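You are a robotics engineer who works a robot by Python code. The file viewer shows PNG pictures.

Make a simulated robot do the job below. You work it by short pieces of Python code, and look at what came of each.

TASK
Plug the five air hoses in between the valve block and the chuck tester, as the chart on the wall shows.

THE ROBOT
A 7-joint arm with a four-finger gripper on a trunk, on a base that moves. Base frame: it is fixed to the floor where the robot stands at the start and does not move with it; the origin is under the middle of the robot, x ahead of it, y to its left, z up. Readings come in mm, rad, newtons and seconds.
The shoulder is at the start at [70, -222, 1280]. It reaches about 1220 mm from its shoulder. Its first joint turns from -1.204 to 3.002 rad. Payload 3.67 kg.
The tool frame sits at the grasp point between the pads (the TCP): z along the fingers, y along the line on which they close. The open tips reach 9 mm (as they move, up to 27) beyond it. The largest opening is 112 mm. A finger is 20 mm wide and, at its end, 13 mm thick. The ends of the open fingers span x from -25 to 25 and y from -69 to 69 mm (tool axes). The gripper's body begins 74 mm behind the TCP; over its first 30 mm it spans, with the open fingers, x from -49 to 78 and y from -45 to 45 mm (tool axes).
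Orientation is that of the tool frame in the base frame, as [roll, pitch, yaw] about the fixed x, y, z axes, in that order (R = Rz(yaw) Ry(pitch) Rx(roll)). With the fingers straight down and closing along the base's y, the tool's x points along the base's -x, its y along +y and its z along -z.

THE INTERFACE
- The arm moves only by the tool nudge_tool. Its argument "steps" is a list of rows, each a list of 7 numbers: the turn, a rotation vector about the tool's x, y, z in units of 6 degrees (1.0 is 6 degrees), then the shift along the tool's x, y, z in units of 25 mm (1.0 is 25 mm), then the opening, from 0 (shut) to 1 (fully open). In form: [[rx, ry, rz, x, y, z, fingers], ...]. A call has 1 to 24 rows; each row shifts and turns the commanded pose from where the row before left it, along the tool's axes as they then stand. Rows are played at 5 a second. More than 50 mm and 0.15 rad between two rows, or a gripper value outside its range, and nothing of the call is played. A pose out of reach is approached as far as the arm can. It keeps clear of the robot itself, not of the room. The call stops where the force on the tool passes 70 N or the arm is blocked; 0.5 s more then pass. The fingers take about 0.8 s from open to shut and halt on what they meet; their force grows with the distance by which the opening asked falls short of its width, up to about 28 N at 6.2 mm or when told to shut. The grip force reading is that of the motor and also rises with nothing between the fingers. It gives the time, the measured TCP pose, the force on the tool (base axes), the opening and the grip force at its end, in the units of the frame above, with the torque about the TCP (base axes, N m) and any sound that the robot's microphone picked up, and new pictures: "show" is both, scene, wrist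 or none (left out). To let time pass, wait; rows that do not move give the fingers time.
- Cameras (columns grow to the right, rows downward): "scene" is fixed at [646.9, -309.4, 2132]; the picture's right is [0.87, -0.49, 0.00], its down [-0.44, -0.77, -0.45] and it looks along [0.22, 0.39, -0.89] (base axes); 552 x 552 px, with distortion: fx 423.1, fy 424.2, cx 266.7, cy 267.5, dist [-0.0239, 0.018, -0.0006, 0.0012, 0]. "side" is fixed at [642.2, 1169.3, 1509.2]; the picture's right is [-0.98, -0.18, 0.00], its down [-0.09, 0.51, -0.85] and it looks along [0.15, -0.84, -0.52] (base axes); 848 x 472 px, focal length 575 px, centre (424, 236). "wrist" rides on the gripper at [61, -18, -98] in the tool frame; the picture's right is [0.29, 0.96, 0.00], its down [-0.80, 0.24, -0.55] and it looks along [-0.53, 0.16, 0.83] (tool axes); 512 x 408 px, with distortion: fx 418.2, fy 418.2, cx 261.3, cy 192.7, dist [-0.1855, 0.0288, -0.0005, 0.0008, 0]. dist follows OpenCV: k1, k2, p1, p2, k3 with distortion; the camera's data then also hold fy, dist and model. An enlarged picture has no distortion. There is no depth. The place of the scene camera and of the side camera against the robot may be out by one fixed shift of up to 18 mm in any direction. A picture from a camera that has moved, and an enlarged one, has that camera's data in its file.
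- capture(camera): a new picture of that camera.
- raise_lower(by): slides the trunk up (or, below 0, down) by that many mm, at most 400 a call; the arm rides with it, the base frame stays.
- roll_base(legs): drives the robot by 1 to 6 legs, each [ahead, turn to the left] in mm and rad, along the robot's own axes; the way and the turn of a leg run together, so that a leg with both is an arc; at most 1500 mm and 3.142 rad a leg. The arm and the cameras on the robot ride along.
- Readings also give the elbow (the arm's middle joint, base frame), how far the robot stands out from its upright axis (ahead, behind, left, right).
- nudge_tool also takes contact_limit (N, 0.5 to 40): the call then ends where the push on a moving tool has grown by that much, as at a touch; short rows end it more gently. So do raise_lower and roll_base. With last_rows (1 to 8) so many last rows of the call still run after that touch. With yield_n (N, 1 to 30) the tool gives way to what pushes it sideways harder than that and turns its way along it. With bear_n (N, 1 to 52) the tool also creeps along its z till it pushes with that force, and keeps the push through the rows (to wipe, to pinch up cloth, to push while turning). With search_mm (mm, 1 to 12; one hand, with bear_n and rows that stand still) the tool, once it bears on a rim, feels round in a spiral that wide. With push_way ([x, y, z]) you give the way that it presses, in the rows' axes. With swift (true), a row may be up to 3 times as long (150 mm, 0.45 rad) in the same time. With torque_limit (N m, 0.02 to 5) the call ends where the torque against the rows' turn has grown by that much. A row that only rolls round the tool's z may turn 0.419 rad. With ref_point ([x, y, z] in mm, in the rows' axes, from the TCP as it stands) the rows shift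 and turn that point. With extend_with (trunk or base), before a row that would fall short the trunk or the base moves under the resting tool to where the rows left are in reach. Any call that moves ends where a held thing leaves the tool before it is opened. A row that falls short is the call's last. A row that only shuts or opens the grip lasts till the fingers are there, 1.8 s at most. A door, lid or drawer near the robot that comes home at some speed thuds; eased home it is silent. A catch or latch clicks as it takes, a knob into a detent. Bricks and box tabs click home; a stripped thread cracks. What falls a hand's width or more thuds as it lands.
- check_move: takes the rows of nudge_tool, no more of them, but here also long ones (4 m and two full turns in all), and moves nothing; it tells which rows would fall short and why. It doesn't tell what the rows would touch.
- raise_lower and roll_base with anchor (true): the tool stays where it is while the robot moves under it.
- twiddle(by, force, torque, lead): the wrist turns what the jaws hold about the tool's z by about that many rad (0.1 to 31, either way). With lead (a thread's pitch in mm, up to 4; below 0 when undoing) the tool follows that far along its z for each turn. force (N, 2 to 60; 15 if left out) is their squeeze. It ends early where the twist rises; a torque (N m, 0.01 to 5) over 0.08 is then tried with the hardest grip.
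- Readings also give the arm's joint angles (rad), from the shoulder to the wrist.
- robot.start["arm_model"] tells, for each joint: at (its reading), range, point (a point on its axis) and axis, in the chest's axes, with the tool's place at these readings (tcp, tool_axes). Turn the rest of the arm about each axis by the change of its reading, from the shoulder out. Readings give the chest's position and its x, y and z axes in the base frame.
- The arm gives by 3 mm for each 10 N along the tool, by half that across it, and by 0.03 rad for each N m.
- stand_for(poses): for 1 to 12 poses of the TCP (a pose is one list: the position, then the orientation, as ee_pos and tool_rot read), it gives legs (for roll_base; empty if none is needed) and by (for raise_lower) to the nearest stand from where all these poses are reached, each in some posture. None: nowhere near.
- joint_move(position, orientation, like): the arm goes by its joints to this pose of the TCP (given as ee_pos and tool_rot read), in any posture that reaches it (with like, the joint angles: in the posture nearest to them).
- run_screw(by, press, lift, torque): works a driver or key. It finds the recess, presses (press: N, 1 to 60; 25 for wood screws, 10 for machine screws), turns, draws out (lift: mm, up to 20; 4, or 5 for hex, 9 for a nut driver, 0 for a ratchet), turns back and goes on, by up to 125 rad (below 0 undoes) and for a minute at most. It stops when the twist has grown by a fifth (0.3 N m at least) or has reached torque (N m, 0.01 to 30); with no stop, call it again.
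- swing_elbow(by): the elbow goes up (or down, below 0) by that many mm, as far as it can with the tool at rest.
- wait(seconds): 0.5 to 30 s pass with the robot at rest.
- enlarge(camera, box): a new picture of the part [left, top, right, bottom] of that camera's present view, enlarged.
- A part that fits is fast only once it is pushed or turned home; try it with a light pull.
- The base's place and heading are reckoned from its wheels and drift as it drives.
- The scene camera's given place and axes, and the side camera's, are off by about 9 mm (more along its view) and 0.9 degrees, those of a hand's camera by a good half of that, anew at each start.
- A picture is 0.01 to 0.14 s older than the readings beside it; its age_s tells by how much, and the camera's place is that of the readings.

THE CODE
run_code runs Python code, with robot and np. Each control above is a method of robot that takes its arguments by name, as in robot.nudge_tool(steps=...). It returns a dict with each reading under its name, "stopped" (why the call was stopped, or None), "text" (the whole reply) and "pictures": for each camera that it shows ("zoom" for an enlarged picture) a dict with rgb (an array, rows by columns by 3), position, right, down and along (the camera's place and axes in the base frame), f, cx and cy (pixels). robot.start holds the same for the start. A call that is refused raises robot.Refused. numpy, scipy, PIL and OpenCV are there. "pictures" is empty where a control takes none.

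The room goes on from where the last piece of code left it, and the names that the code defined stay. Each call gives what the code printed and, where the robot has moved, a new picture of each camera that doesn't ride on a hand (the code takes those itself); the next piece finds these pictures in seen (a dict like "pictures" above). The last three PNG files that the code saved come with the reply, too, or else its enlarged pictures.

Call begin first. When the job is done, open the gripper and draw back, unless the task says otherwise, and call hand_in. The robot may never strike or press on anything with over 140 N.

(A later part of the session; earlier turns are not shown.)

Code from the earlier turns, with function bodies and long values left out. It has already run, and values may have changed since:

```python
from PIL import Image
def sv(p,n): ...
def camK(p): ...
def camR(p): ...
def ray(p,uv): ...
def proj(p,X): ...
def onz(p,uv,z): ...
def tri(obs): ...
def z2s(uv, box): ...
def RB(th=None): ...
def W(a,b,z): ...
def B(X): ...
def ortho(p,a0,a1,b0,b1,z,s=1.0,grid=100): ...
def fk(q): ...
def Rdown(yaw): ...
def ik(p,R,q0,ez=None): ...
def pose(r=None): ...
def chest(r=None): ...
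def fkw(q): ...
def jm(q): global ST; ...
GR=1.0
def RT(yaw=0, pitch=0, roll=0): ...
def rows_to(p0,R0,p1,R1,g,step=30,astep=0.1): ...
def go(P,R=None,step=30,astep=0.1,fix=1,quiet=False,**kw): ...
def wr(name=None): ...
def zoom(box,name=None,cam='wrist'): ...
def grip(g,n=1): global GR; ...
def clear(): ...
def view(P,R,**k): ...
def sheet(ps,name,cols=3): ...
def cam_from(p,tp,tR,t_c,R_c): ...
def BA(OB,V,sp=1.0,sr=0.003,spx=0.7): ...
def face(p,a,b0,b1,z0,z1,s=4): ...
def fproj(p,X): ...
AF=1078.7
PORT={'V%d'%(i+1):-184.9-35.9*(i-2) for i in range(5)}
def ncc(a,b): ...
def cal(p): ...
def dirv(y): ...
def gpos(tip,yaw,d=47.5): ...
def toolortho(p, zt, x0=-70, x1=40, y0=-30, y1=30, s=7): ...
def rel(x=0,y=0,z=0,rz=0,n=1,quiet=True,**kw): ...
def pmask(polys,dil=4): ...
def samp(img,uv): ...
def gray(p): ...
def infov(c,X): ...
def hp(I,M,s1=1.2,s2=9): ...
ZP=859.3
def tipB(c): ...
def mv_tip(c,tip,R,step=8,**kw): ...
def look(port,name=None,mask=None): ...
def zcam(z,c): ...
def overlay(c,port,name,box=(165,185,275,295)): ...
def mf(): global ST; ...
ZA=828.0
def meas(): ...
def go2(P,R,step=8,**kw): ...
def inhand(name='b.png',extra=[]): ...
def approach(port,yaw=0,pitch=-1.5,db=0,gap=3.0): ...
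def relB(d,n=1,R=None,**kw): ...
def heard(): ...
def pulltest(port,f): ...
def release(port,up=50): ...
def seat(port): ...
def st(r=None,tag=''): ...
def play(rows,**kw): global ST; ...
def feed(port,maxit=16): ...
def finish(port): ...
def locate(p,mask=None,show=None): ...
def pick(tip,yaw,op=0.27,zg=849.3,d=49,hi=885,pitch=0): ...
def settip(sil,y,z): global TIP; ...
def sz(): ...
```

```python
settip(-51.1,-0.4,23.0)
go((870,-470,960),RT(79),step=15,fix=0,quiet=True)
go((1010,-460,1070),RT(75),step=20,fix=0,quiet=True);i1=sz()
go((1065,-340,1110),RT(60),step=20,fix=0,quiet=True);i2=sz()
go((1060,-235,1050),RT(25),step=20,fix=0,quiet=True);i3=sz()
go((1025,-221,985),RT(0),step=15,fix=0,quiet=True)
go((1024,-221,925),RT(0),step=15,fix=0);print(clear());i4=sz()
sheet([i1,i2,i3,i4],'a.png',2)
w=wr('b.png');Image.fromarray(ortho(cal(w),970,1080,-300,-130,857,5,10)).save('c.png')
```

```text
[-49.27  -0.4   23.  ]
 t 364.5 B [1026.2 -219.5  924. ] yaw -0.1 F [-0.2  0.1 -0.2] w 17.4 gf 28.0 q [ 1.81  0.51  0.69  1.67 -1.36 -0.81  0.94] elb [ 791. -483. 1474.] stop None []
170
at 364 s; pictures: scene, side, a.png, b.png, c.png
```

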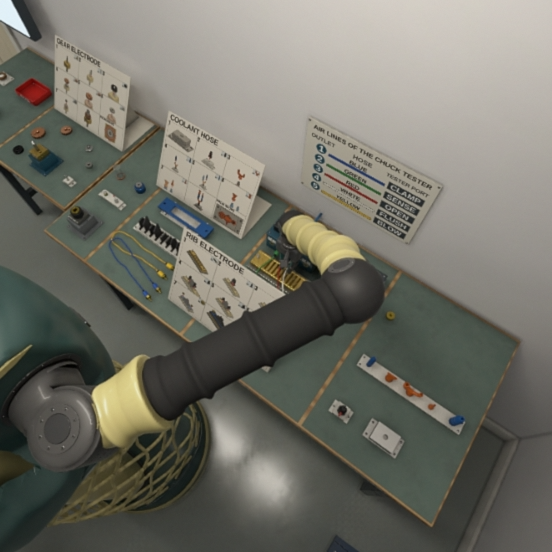

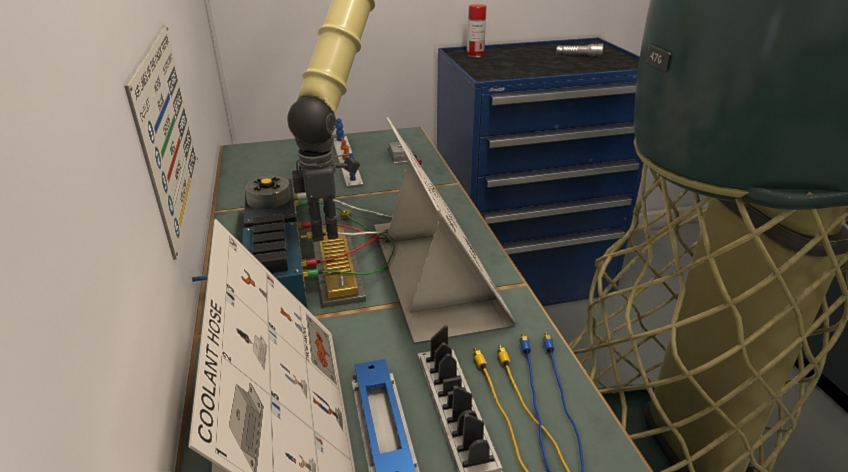

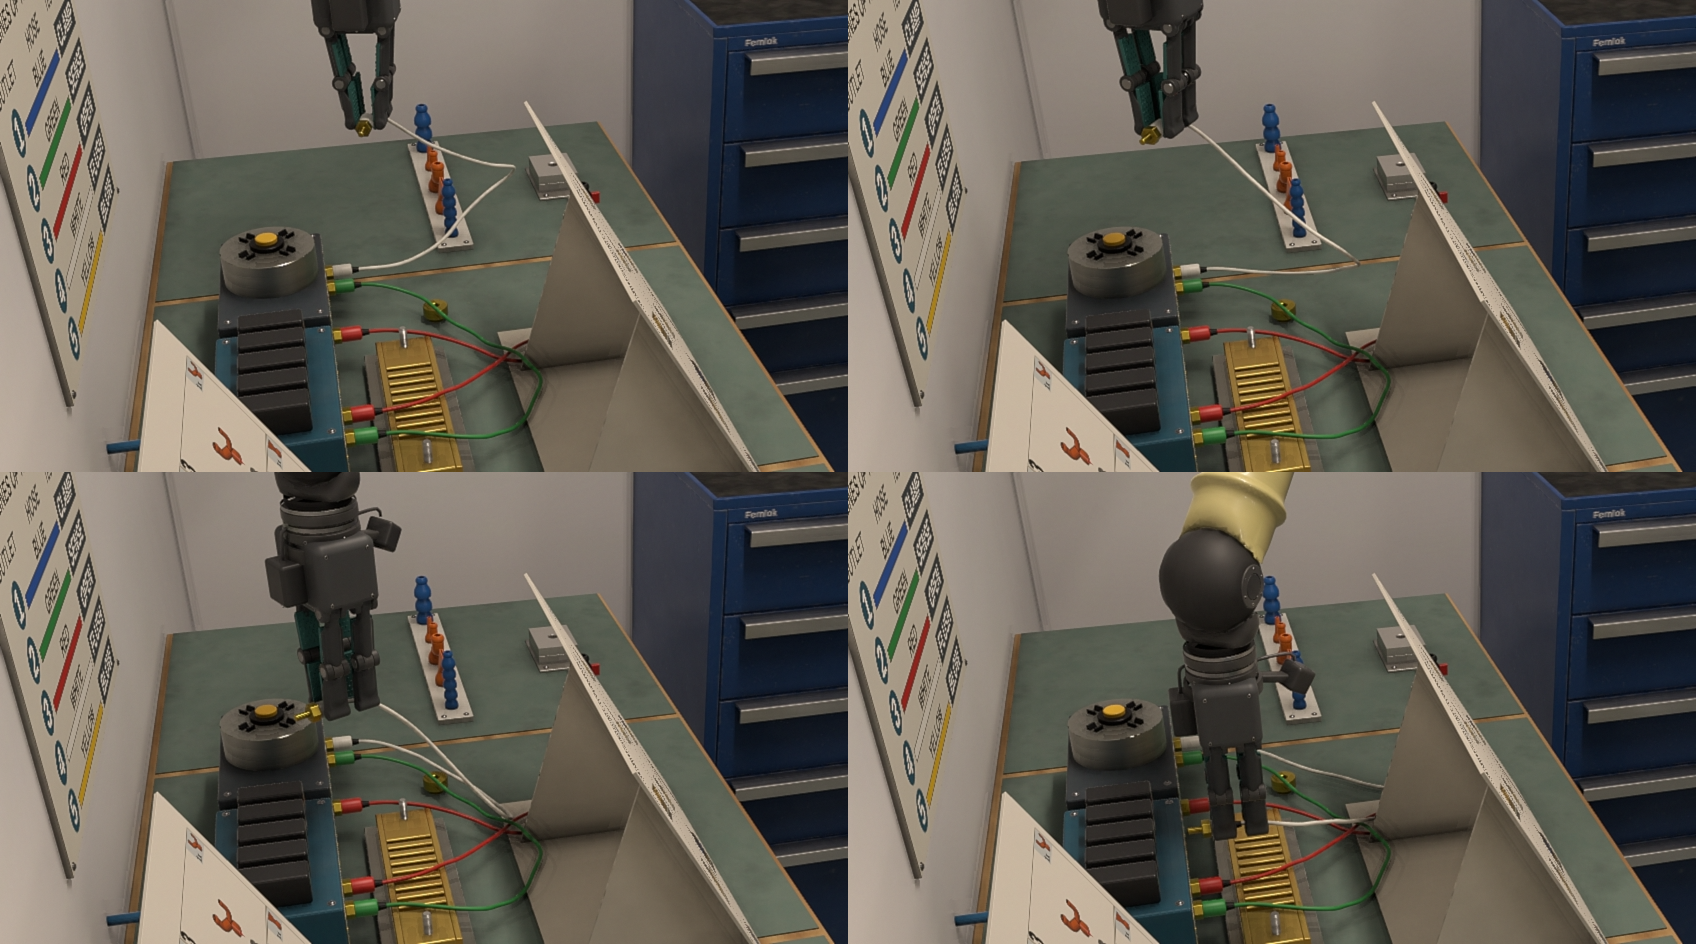

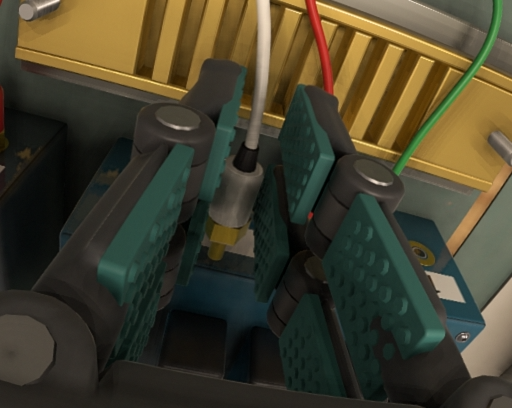

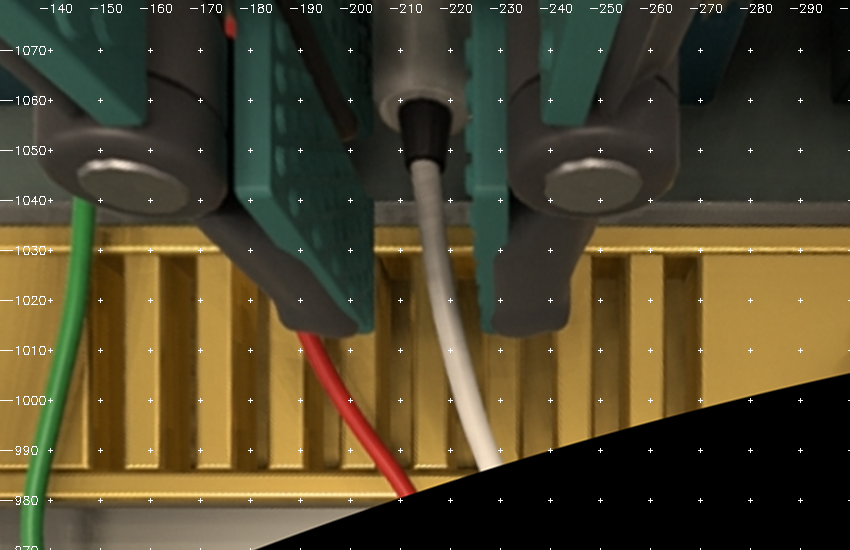

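```python
ST=robot.swing_elbow(by=-35);st()
c=approach('V4',pitch=-1.2)
e=tipB(c)-[AF,PORT['V4'],ZP]
overlay(c,'V4','b.png')
if abs(e[1])<1.2 and abs(e[2])<1.6: 
    done=finish('V4')
    zoom([230,170,430,320],'c.png','side')
```

```text
t 365.4 B [1025.3 -221.3  923.6] yaw -0.1 F [0.9 0.3 0.7] w 17.4 gf 27.2 q [ 1.77  0.56  0.78  1.67 -1.44 -0.89  0.95] elb [ 779. -506. 1444.] stop None []
  tip-port [-4.23 -0.7  41.95] yaw -0.1 pitch -0.1 F [0.93 0.34 0.7 ]
  tip-port [-2.87 -0.22 17.3 ] yaw 0.4 pitch -0.6 F [-0.29 -0.86  0.9 ]
  tip-port [-3.82  1.04 -0.19] yaw -0.2 pitch -1.5 F [ 0.36 -0.17  0.1 ]
  tip-port [-3.6   0.5   0.19] yaw -0.2 pitch -1.5 F [-0.64 -0.92  0.5 ]
  tip-port [-2.91 -0.08  0.22] yaw 0.3 pitch -1.2 F [-0.4  -0.15 -0.9 ]
  meanF [ 0.51 -0.49 -0.38] tq [ 0.02 -0.03  0.03]
 t 370.4 B [1028.6 -220.2  883.6] yaw 0.2 F [ 0.1 -0.2 -0.1] w 17.4 gf 27.6 q [ 1.7   0.54  0.79  1.61 -1.44 -0.87  0.93] elb [ 788. -494. 1416.] stop None []
  tip-port [-2.94 -0.1   0.11] yaw 0.3 pitch -1.2 F [ 0.14 -0.17 -0.1 ]
  meanF [-0.12 -0.32 -0.14] tq [ 0.03 -0.01  0.01]
  tip-port [-1.2  -1.18  0.34] yaw 0.3 pitch -1.2 F [-0.47 -0.55 -0.4 ]
  meanF [-1.95 -0.05 -0.88] tq [-0.05  0.11 -0.01]
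  tip-port [ 1.06 -0.21  0.9 ] yaw 0.3 pitch -1.3 F [-2.22 -0.52 -1.4 ]
  meanF [-2.62  0.31 -0.94] tq [-0.01  0.1  -0.02]
  tip-port [3.8  0.01 0.14] yaw 0.4 pitch -1.4 F [-2.58  0.86 -1.  ]
  meanF [-2.72  0.54  0.53] tq [0.01 0.04 0.03]
  tip-port [ 6.55 -0.16  0.47] yaw 0.3 pitch -1.3 F [-2.84  0.76  0.9 ]
  meanF [-7.51  0.05  0.2 ] tq [0.04 0.16 0.  ]
  tip-port [ 8.06 -0.15  0.47] yaw -0.0 pitch -0.2 F [-7.98  0.6   0.6 ]
  meanF [-7.99  1.49  1.24] tq [0.01 0.11 0.06]
  tip-port [ 8.51 -0.2   0.47] yaw 0.1 pitch -0.1 F [-8.2  1.8  1.1]
  meanF [-12.72  -0.36   2.03] tq [-0.    0.13 -0.02]
  tip-port [ 9.57 -0.14  0.41] yaw -0.1 pitch -0.3 F [-13.12   0.44   2.3 ]
   >> ['heard: snap']
  meanF [-9.34  0.2  -0.72] tq [0.02 0.24 0.03]
  tip-port [12.66 -0.1   0.34] yaw -0.1 pitch -0.4 F [-9.14  0.47 -0.1 ]
  meanF [-11.35  -0.04  -0.21] tq [-0.02  0.25 -0.03]
  tip-port [13.65 -0.11  0.33] yaw -0.1 pitch -0.4 F [-10.13   0.49  -0.5 ]
  meanF [-13.98   0.91  -1.77] tq [0.03 0.32 0.01]
  tip-port [13.69 -0.11  0.32] yaw -0.0 pitch -0.6 F [-14.32  -0.    -2.1 ]
  meanF [-18.94  -2.13   2.74] tq [-0.06  0.24 -0.06]
  tip-port [13.82 -0.02  0.16] yaw -0.2 pitch -0.5 F [-18.23  -2.27   3.  ]
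snap True depth 13.82448630454951
  tip-port [13.82 -0.01  0.15] yaw -0.2 pitch -0.5 F [-18.23  -2.27   3.  ]
  meanF [-0.47 -1.51 -0.02] tq [-0.05  0.02 -0.05]
  meanF [ 3.63 -0.01 -1.95] tq [-0.01 -0.03 -0.03]
  meanF [ 6.35 -0.27 -0.56] tq [ 0.01 -0.07 -0.05]
  tip-port [13.89 -0.    0.25] yaw -0.0 pitch 0.4 F [ 7.3  -0.17 -0.4 ]
pull 6.4 N, gave -0.07 mm
  meanF [ 1.4  -1.75  1.01] tq [-0.03 -0.11 -0.07]
held True
 t 390.9 B [1043.4 -218.6  882.6] yaw -0.2 F [-0.2  0.8  0.1] w 23.2 gf 0.0 q [ 1.7   0.53  0.78  1.58 -1.44 -0.85  0.93] elb [ 792. -488. 1413.] stop None []
 t 393.4 B [1043.8 -219.8  931.3] yaw -0.2 F [-0.4  0.2  1.5] w 23.2 gf 0.1 q [ 1.75  0.56  0.81  1.62 -1.43 -0.91  0.93] elb [ 782. -501. 1444.] stop None []
at 393 s; pictures: scene, side, b.png, a.png, c.png
```

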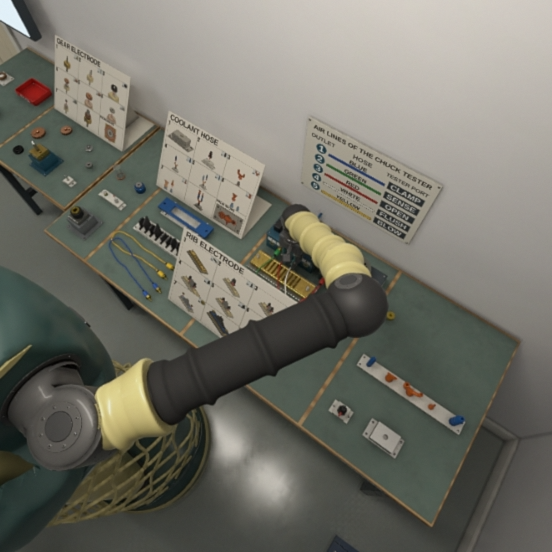

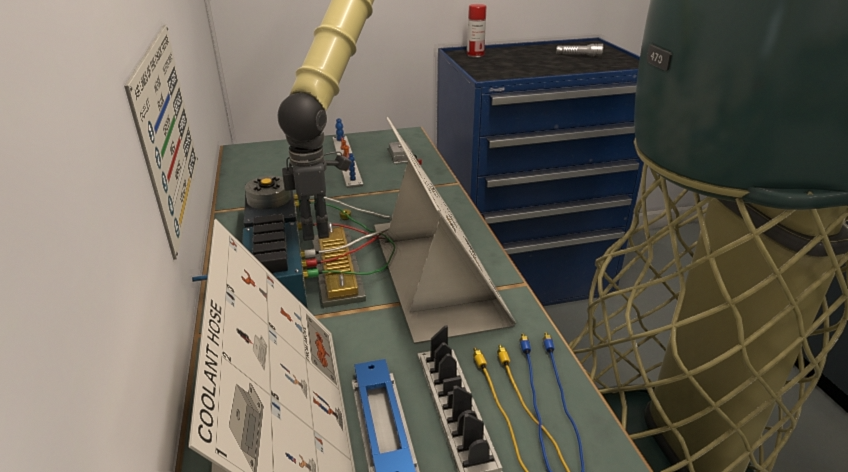

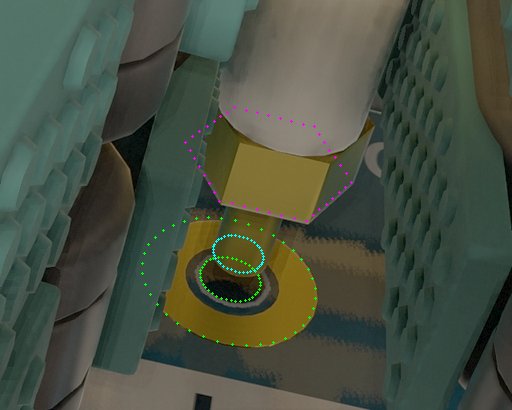

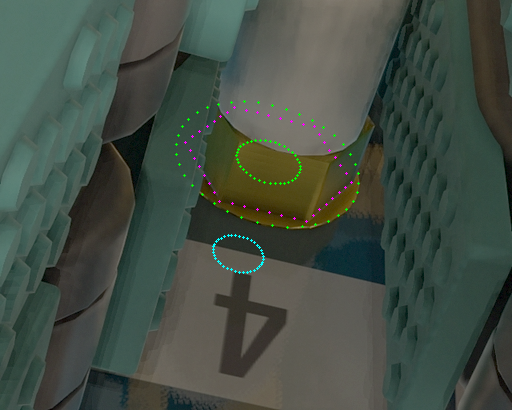

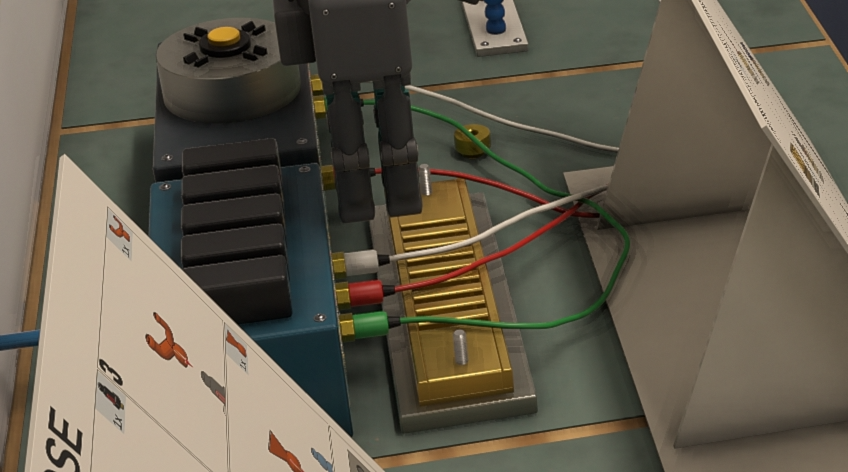

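```python
go((1035,-220,1050),RT(0),fix=0,quiet=True)
go((1020,-220,1190),RT(60),fix=0)
go((900,0,1200),RT(160),fix=0)
go((740,190,1190),RT(255),fix=0);print(clear())
grip(1.0)
go((730,330,1080),RT(265),fix=0);print(clear())
w1=cal(wr('a.png'))
Image.fromarray(ortho(w1,620,900,40,440,824,2.5,50)).save('b.png')
```

```text
t 397.5 B [1019.3 -221.5 1188. ] yaw 60.2 F [-0.3 -0.5 -0.5] w 23.2 gf 0.1 q [ 2.03  0.71  0.99  1.8  -1.28 -1.25 -0.15] elb [ 709. -560. 1554.] stop None []
 t 401.6 B [ 900.2   -1.7 1199. ] yaw 160.3 F [-0.3 -0.5  0.1] w 23.2 gf 0.1 q [ 1.95  0.46  1.22  1.99 -1.33 -1.28 -1.4 ] elb [ 783. -447. 1554.] stop None []
 t 405.4 B [ 739.7  191.2 1193.1] yaw -105.0 F [ 0.3  0.3 -0.7] w 23.2 gf 0.0 q [ 1.85  0.1   1.4   2.04 -1.37 -1.33 -2.59] elb [ 843. -262. 1524.] stop None []
376
 t 406.4 B [ 740.   191.  1192.7] yaw -105.0 F [-0.3  0.3 -0.8] w 112.2 gf 0.0 q [ 1.85  0.1   1.4   2.04 -1.37 -1.33 -2.59] elb [ 840. -263. 1524.] stop None []
 t 408.2 B [ 731.3  331.6 1084.2] yaw -95.3 F [-0.2 -0.2 -0.6] w 112.2 gf 0.2 q [ 1.72 -0.2   1.31  1.76 -1.48 -1.26 -2.73] elb [ 842. -113. 1448.] stop None []
312
at 408 s; pictures: scene, side, a.png, b.png
```

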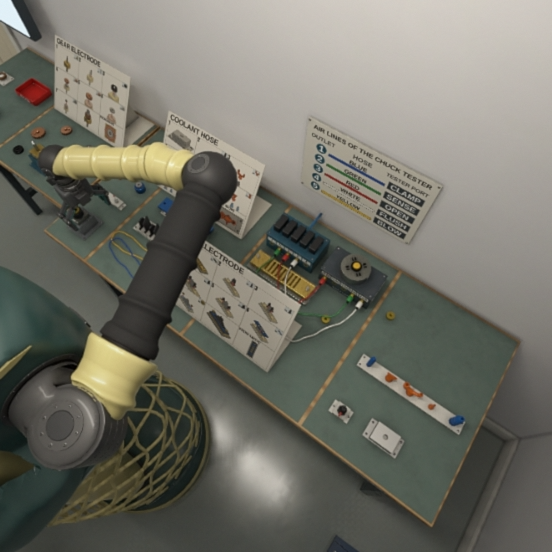

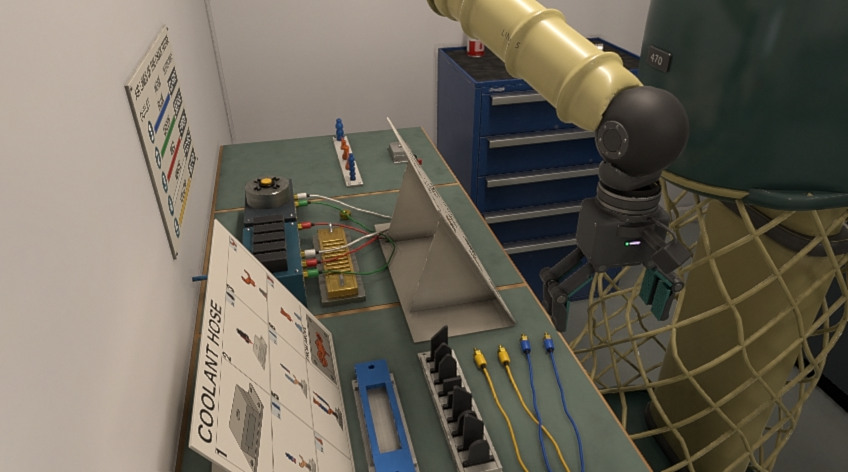

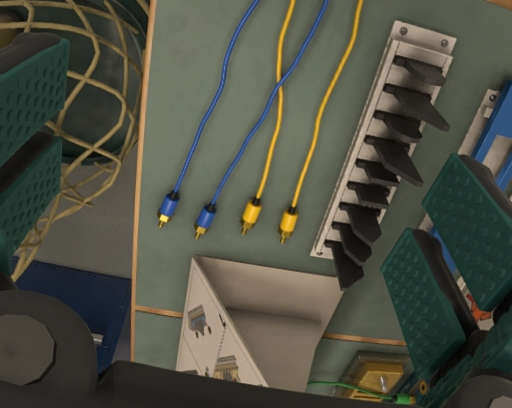

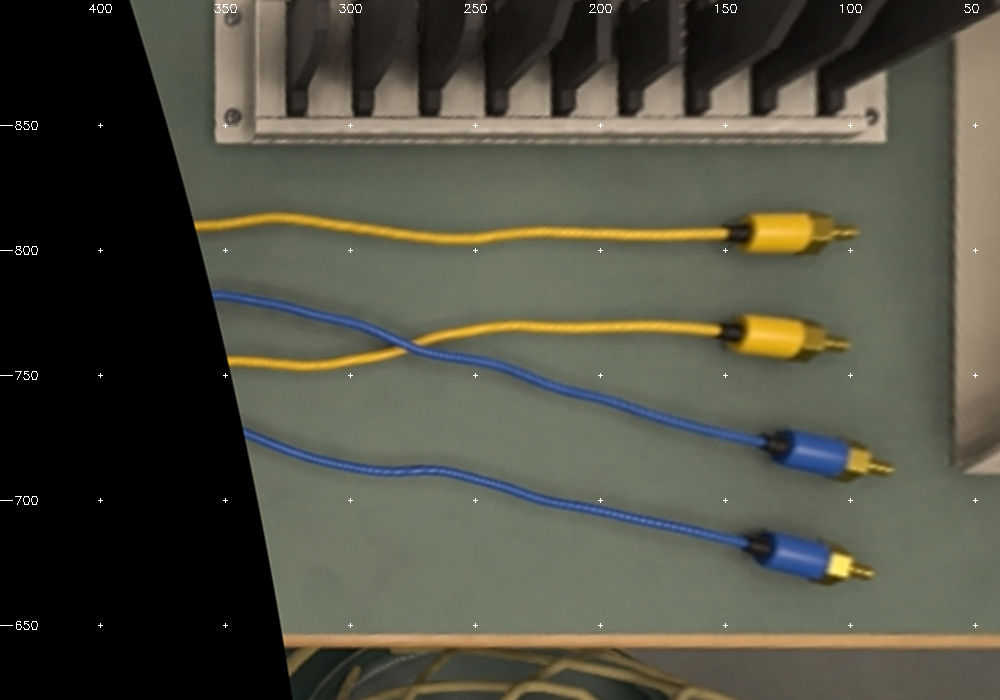

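```python
zoom([98,222,138,262],'a.png','scene')
grip(0.6)
go((690,200,1000),RT(258),fix=0,quiet=True)
go((690,175,920),RT(258),step=15,fix=0);print(clear())
w2=cal(wr('b.png'))
Image.fromarray(ortho(w2,650,750,70,190,ZA,6,10)).save('c.png')
```

```text
t 409.4 B [ 731.3  333.2 1082.3] yaw -95.3 F [-0.5 -0.1 -0.1] w 66.8 gf 0.1 q [ 1.7  -0.19  1.31  1.77 -1.49 -1.27 -2.72] elb [ 844. -114. 1444.] stop None []
 t 412.7 B [691.4 174.4 915.3] yaw -102.1 F [-0.2 -0.4  0. ] w 66.8 gf 0.0 q [ 1.57 -0.01  1.03  2.03 -1.83 -1.09 -2.43] elb [ 861. -214. 1372.] stop None []
178
at 413 s; pictures: scene, side, a.png, b.png, c.png
```

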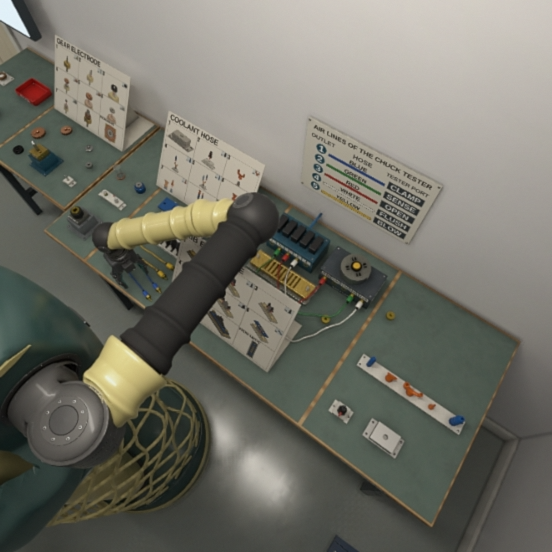

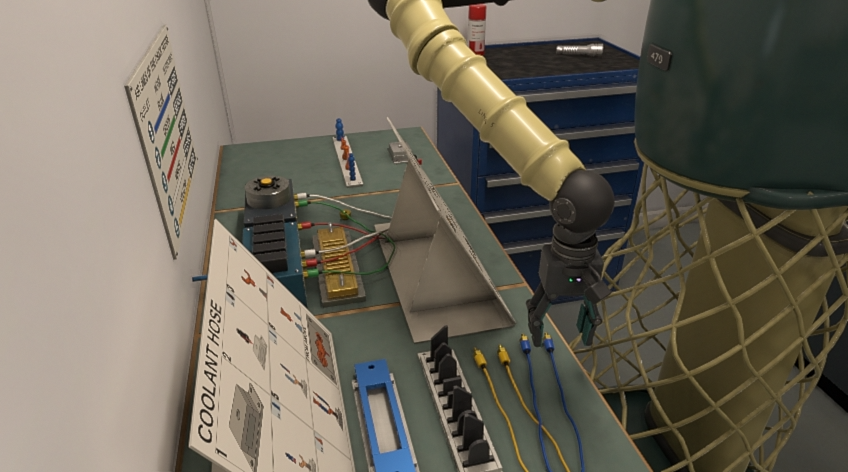

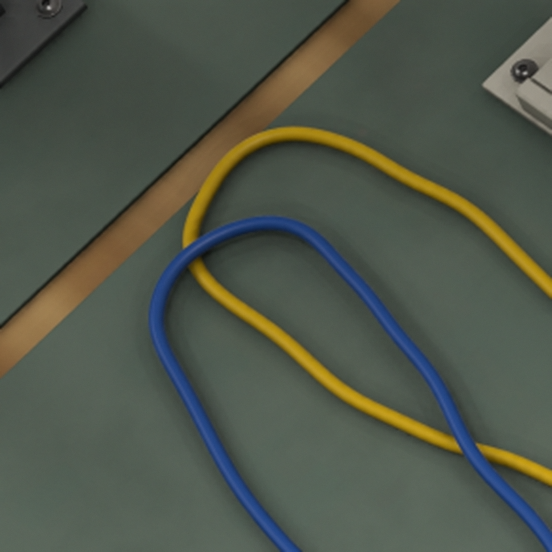

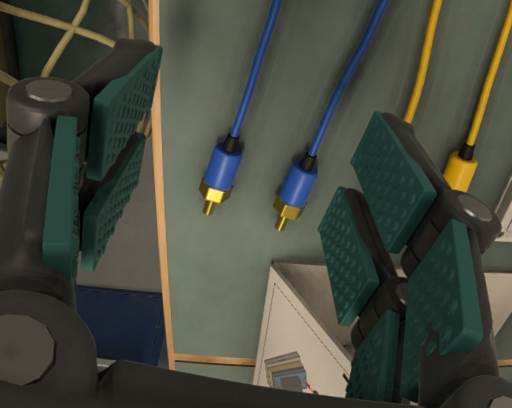

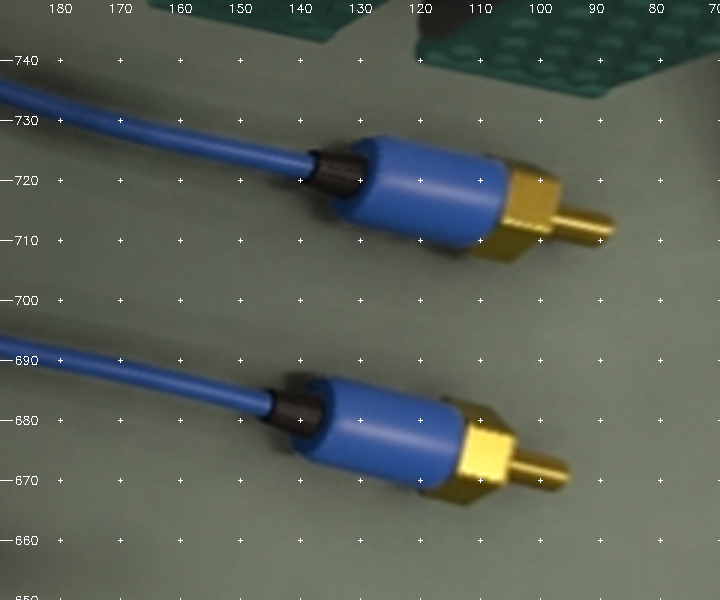

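```python
pick((671,96),257.3);print(clear())
```

```text
t 413.5 B [691.5 174.4 915.5] yaw -102.1 F [-0.1 -0.  -0.6] w 29.9 gf 0.0 q [ 1.57 -0.01  1.03  2.03 -1.83 -1.09 -2.43] elb [ 861. -214. 1372.] stop None []
 t 416.9 B [681.4 144.  850.2] yaw -103.0 F [-0.1 -0.5 -0.6] w 29.9 gf 0.0 q [ 1.5   0.01  0.94  2.02 -1.96 -1.05 -2.38] elb [ 856. -227. 1324.] stop None []
 t 417.6 B [680.6 144.9 850.6] yaw -103.0 F [-0.1  0.   0.6] w 17.6 gf 27.6 q [ 1.5   0.01  0.94  2.02 -1.96 -1.05 -2.38] elb [ 858. -226. 1325.] stop None []
grasp z 849.3757353468648 851.1673587377554 -> tip z 23.471547042310135
 t 418.7 B [680.7 142.1 874.4] yaw -103.0 F [-0.6 -1.5 -0.3] w 17.6 gf 27.6 q [ 1.54  0.02  0.96  2.05 -1.92 -1.06 -2.38] elb [ 858. -233. 1343.] stop None []
160
at 419 s; pictures: scene, side, b.png
```

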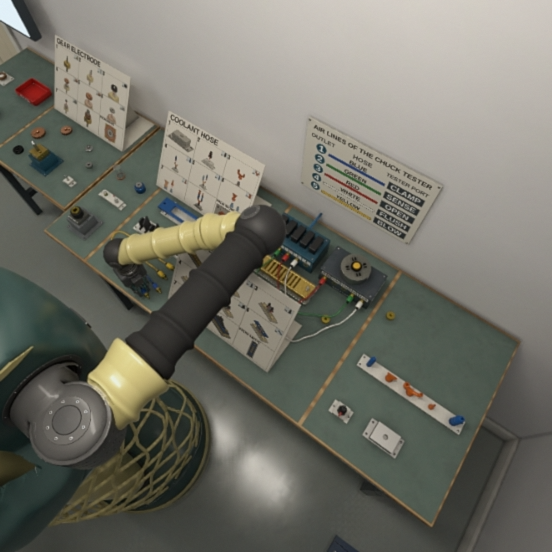

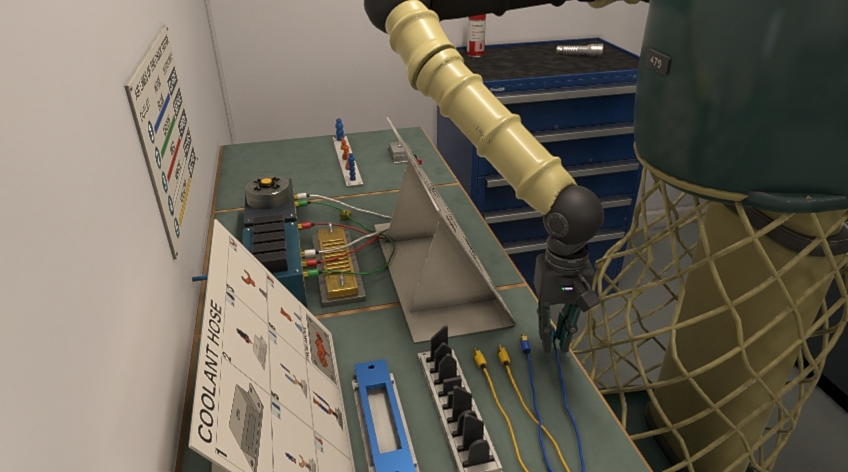

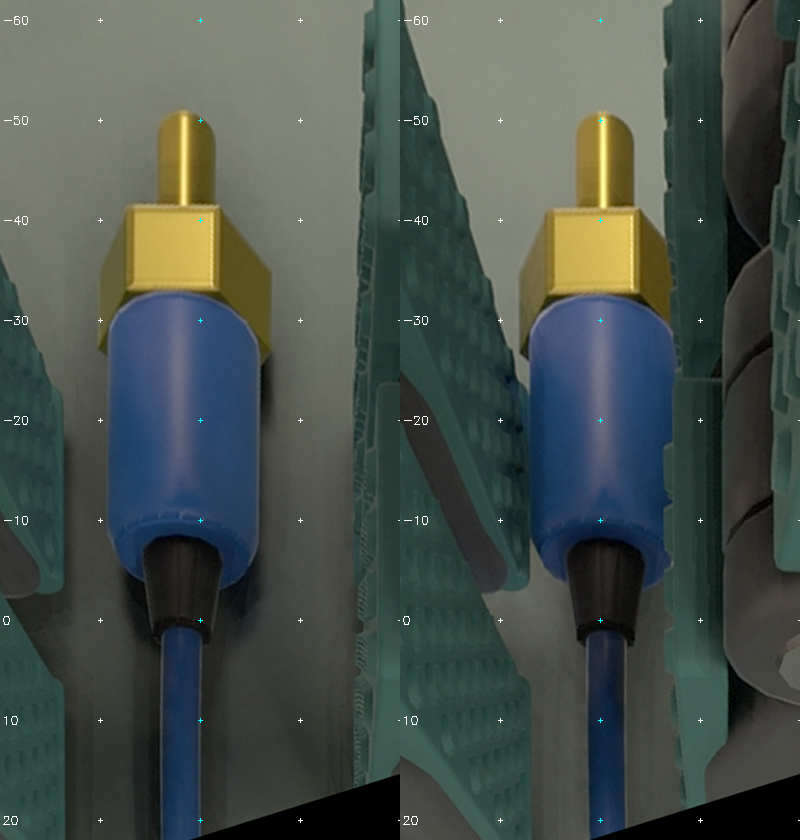

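```python
settip(-50.9,-0.4,23.4)
def sf(): return robot.capture(camera='side')['pictures']['side']
I=[]
for z in (1100,1280,1380,1470):
    ok=go((705,140,z),RT(257),step=12,fix=0);I.append(sf())
    if not ok: break
sheet(I,'a.png',2)
```

```text
[-49.44  -0.4   23.4 ]
 t 422.9 B [ 707.5  143.2 1102.4] yaw -103.1 F [ 0.7  0.2 -1.5] w 17.6 gf 27.9 q [ 1.82  0.13  1.24  2.18 -1.52 -1.19 -2.52] elb [ 845. -281. 1500.] stop None []
 t 426.3 B [ 706.   138.3 1276.5] yaw -103.1 F [-1.2  0.   0.1] w 17.6 gf 27.5 q [ 2.01  0.21  1.48  2.16 -1.2  -1.34 -2.63] elb [ 804. -323. 1596.] stop None []
 t 428.9 B [ 704.4  138.5 1381. ] yaw -103.1 F [-0.1 -0.5  0.3] w 17.6 gf 28.0 q [ 2.1   0.24  1.61  2.09 -1.05 -1.46 -2.69] elb [ 782. -332. 1638.] stop None []
 t 431.3 B [ 705.1  140.  1470.8] yaw -102.5 F [-0.   0.1  0.1] w 17.6 gf 27.4 q [ 2.16  0.25  1.7   1.99 -0.93 -1.57 -2.75] elb [ 758. -339. 1671.] stop None []
at 432 s; pictures: scene, side, a.png
```

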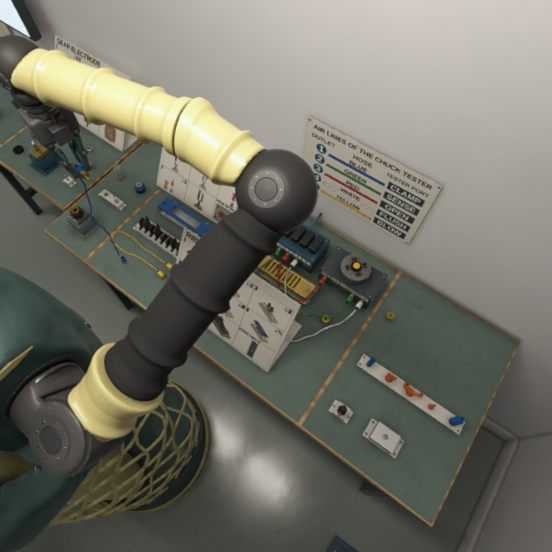

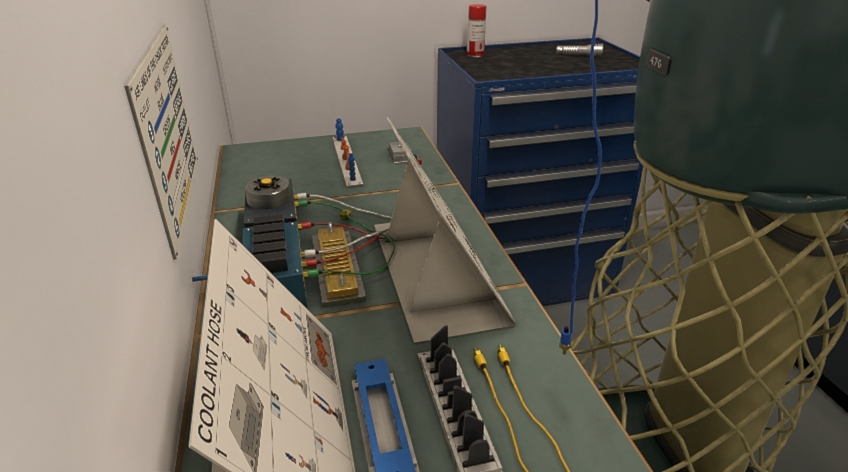

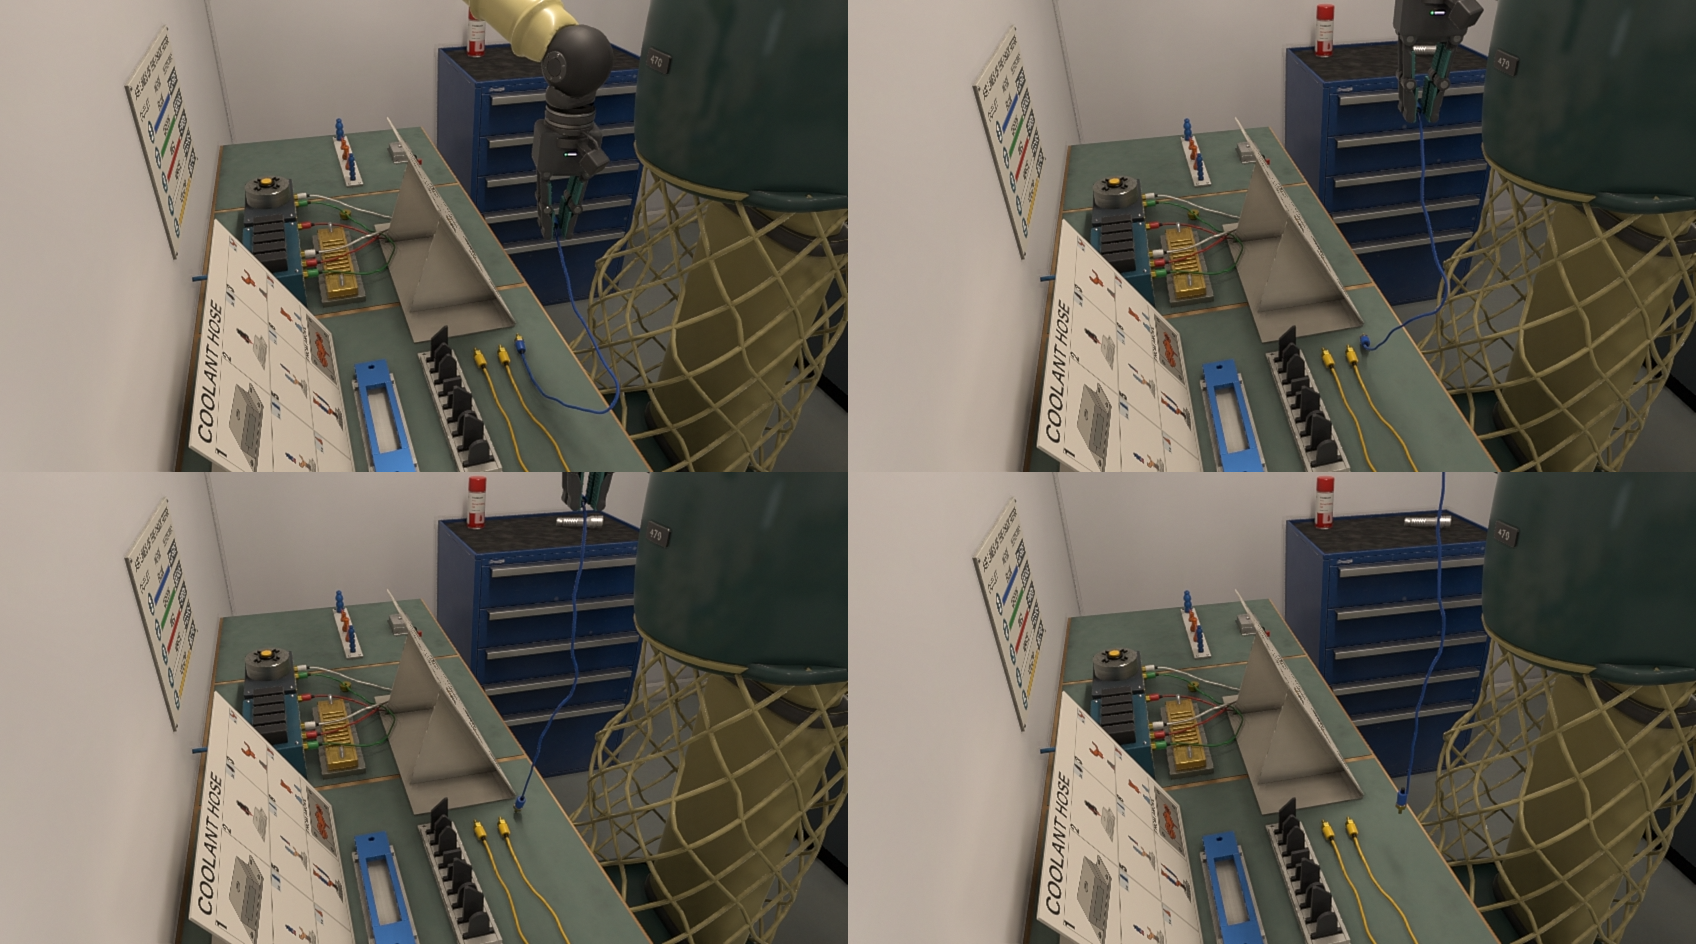

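```python
OFF=np.array([-1,19.5,6.5])
def fx(p):
    q=dict(p);q['position']=np.array(p['position'])+OFF;return q
X,e=tri([(fx(seen['scene']),(125,263)),(fx(seen['side']),(565,353))]);print(B(X),e)
def chk(path):
    p0,R0=pose();rows=[]
    for P,R in path:
        rows+=rows_to(p0,R0,W(*P),R,GR,200,0.7);p0,R0=W(*P),R
    print(len(rows),robot.check_move(steps=rows)['text'])
PATH=[((705,140,1530),RT(257)),((690,150,1530),RT(170)),((690,130,1530),RT(90)),((690,-200,1530),RT(90)),((700,-440,1530),RT(90)),((1030,-660,1530),RT(90))]
chk(PATH)
```

```text
[711.95 224.98 902.08] [5.4, 5.4]
12 every row is in reach
at 436 s; pictures: scene, side
```

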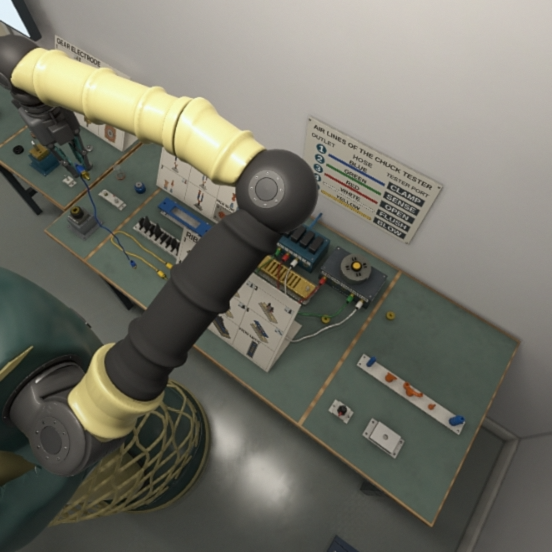

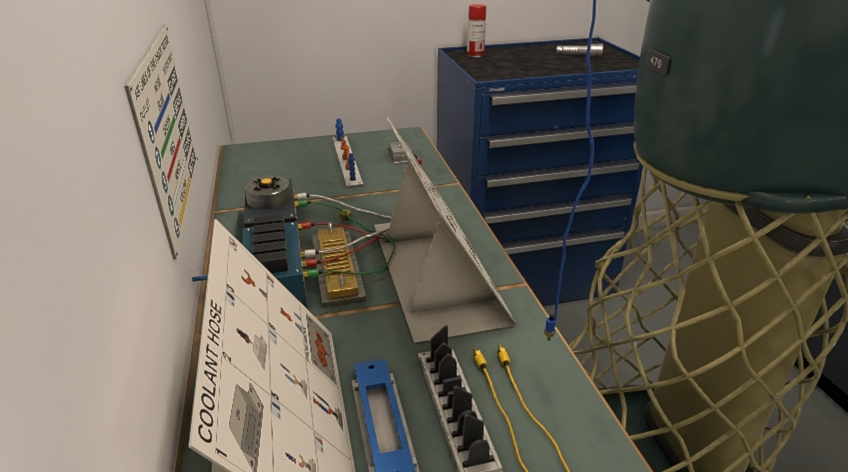

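```python
I=[]
for P,R in [((700,150,1545),RT(257)),((690,160,1545),RT(170)),((690,150,1545),RT(90)),((690,-150,1545),RT(90)),((700,-440,1545),RT(90)),((1030,-700,1545),RT(90))]:
    ok=go(P,R,step=14,astep=0.08,fix=0);I.append(sf())
    if not ok: break
ST=robot.wait(seconds=8)
sheet(I[2:],'a.png',2)
inhand('b.png');
```

```text
t 441.1 B [ 701.5  149.9 1545. ] yaw -102.9 F [-0.4 -0.1 -0.2] w 17.6 gf 28.1 q [ 2.24  0.22  1.75  1.87 -0.85 -1.66 -2.78] elb [ 736. -326. 1704.] stop None []
 t 445.9 B [ 687.2  161.8 1543.4] yaw 169.4 F [-0.3  0.1 -0.5] w 17.6 gf 27.9 q [ 2.56  0.21  1.43  1.88 -0.61 -1.42 -1.48] elb [ 623. -315. 1812.] stop None []
 t 450.3 B [ 690.   151.2 1545.8] yaw 90.1 F [ 0.4  0.4 -0.6] w 17.6 gf 27.7 q [ 2.72  0.2   1.27  1.89 -0.47 -1.33 -0.25] elb [ 561. -306. 1846.] stop None []
 t 455.5 B [ 691.7 -154.  1543.7] yaw 90.3 F [ 0.1 -0.8 -0.2] w 17.6 gf 28.0 q [ 2.68  0.83  1.25  2.18 -0.68 -1.61 -0.35] elb [ 507. -596. 1715.] stop None []
 t 461.1 B [ 698.4 -435.7 1547.7] yaw 89.7 F [ 0.3 -0.   0.1] w 17.6 gf 27.7 q [ 2.89  1.29  0.99  2.09 -0.92 -2.01 -0.75] elb [ 387. -723. 1545.] stop None []
 t 469.5 B [1029.3 -699.3 1546. ] yaw 90.1 F [ 1.  -0.  -0.2] w 17.6 gf 27.6 q [ 2.43  0.89  0.82  0.97 -1.14 -1.83 -1.66] elb [ 576. -625. 1629.] stop None []
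at 479 s; pictures: scene, side, a.png, b.png
```

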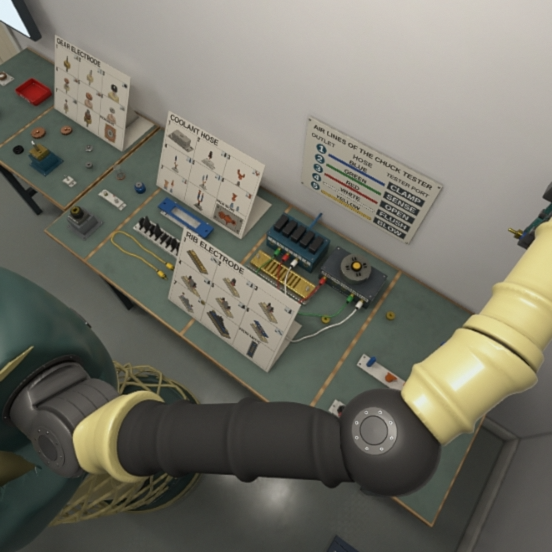

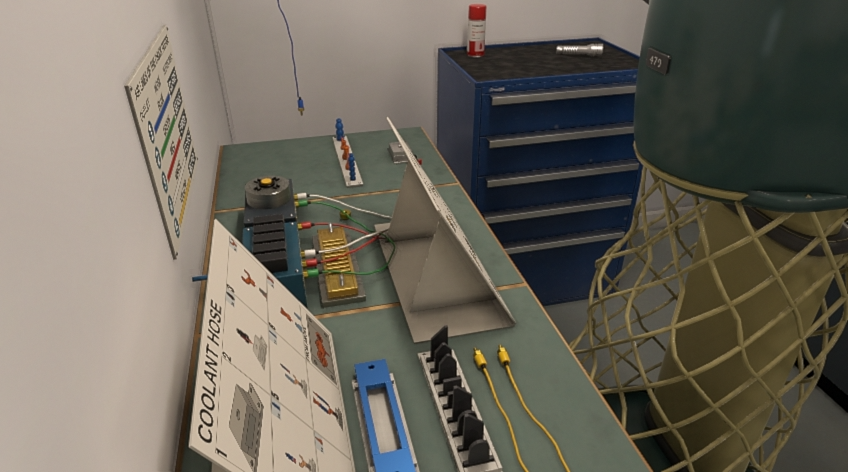

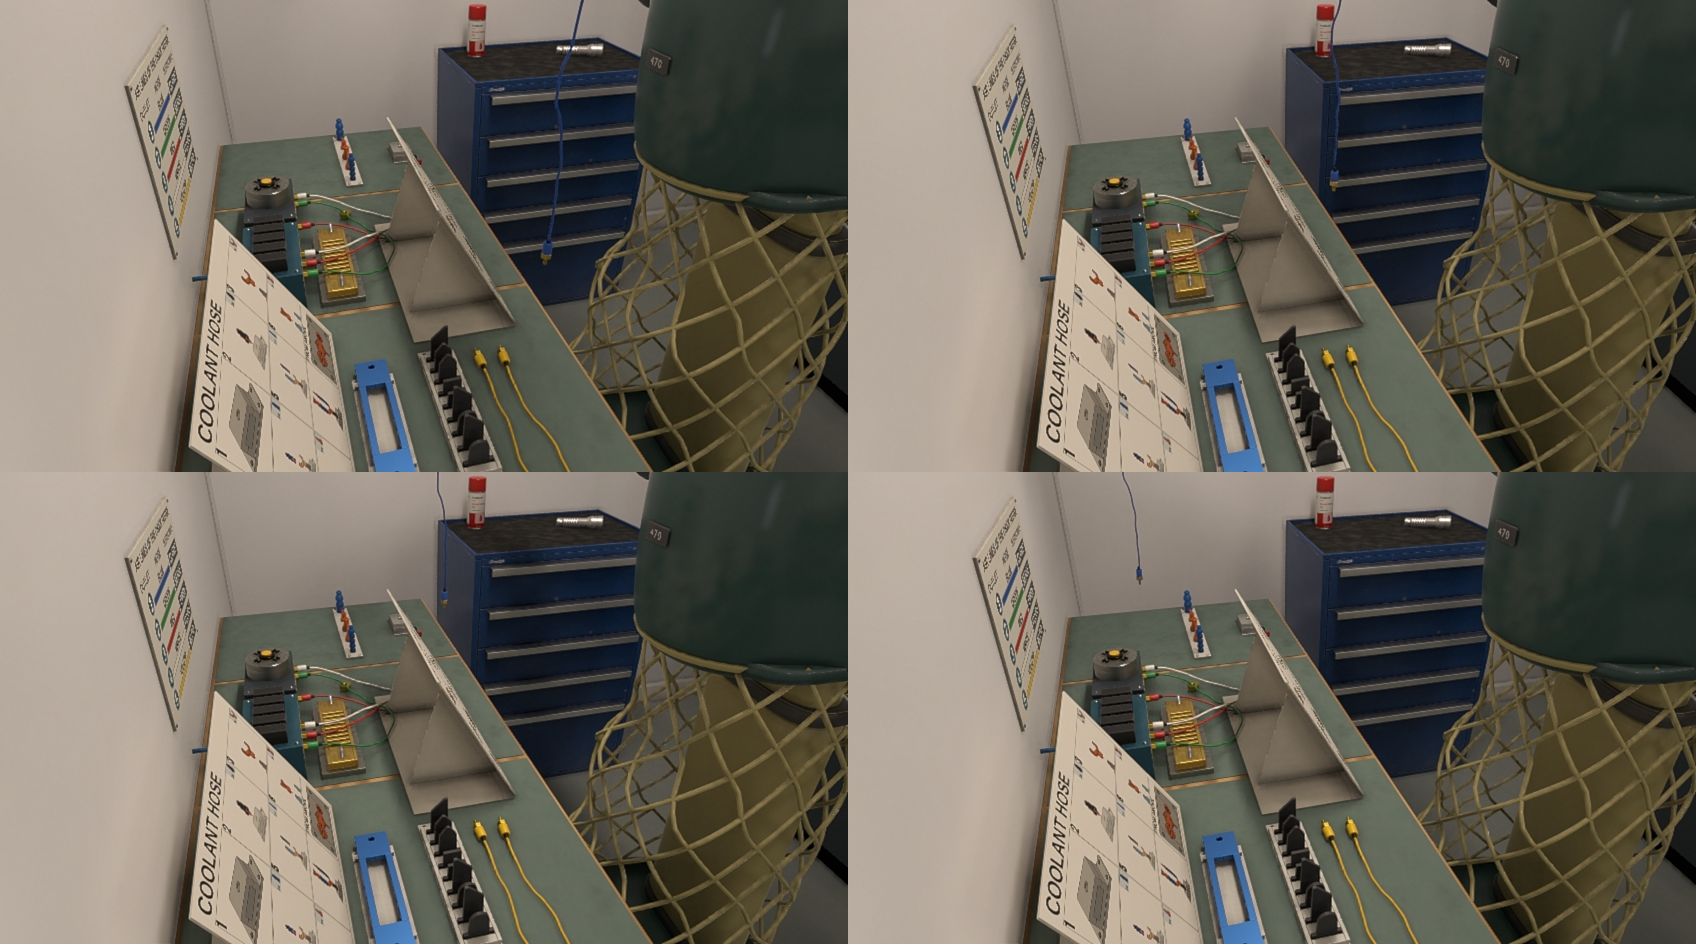

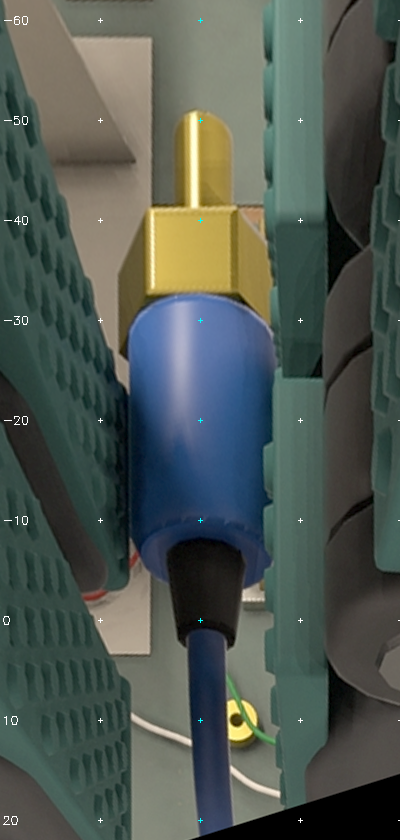

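```python
I=[]
for P,R in [((1040,-715,1410),RT(90)),((1040,-600,1310),RT(90)),((1035,-490,1180),RT(85)),((1030,-400,1050),RT(50)),((1024,-372,985),RT(0)),((1024,-372,935),RT(0))]:
    ok=go(P,R,step=12,astep=0.08,fix=0);I.append(zoom([180,30,500,270],None,'side'))
    if not ok: break
sheet([I[1],I[2],I[3],I[5]],'a.png',2);print(clear())
w=wr('b.png');Image.fromarray(ortho(cal(w),970,1080,-460,-300,857,5,10)).save('c.png')
```

```text
t 485.8 B [1037.2 -715.1 1409. ] yaw 89.7 F [-0.   0.9 -0.4] w 17.6 gf 27.6 q [ 2.36  0.99  0.76  1.13 -1.16 -1.65 -1.61] elb [ 561. -658. 1579.] stop None []
 t 489.2 B [1040.2 -600.4 1313.1] yaw 90.2 F [ 0.3  0.4 -0.3] w 17.6 gf 27.6 q [ 2.32  1.    0.75  1.42 -1.18 -1.48 -1.37] elb [ 564. -668. 1566.] stop None []
 t 493.3 B [1035.3 -492.  1177.8] yaw 84.7 F [0.3 0.5 0. ] w 17.6 gf 27.7 q [ 2.18  0.95  0.71  1.62 -1.22 -1.24 -1.05] elb [ 606. -651. 1546.] stop None []
 t 497.0 B [1030.3 -399.5 1051. ] yaw 50.3 F [-0.   0.2  0.1] w 17.6 gf 27.6 q [ 2.04  0.8   0.64  1.69 -1.26 -0.99 -0.27] elb [ 679. -605. 1526.] stop None []
 t 499.6 B [1024.1 -371.6  983. ] yaw -0.0 F [0.5 0.8 0. ] w 17.6 gf 27.7 q [ 1.99  0.69  0.54  1.68 -1.24 -0.83  0.66] elb [ 720. -565. 1525.] stop None []
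 t 501.1 B [1024.2 -374.   937.7] yaw 0.1 F [0.8 0.1 0.1] w 17.6 gf 27.5 q [ 1.91  0.68  0.54  1.65 -1.27 -0.76  0.66] elb [ 734. -555. 1494.] stop None []
173
at 501 s; pictures: scene, side, a.png, b.png, c.png
```

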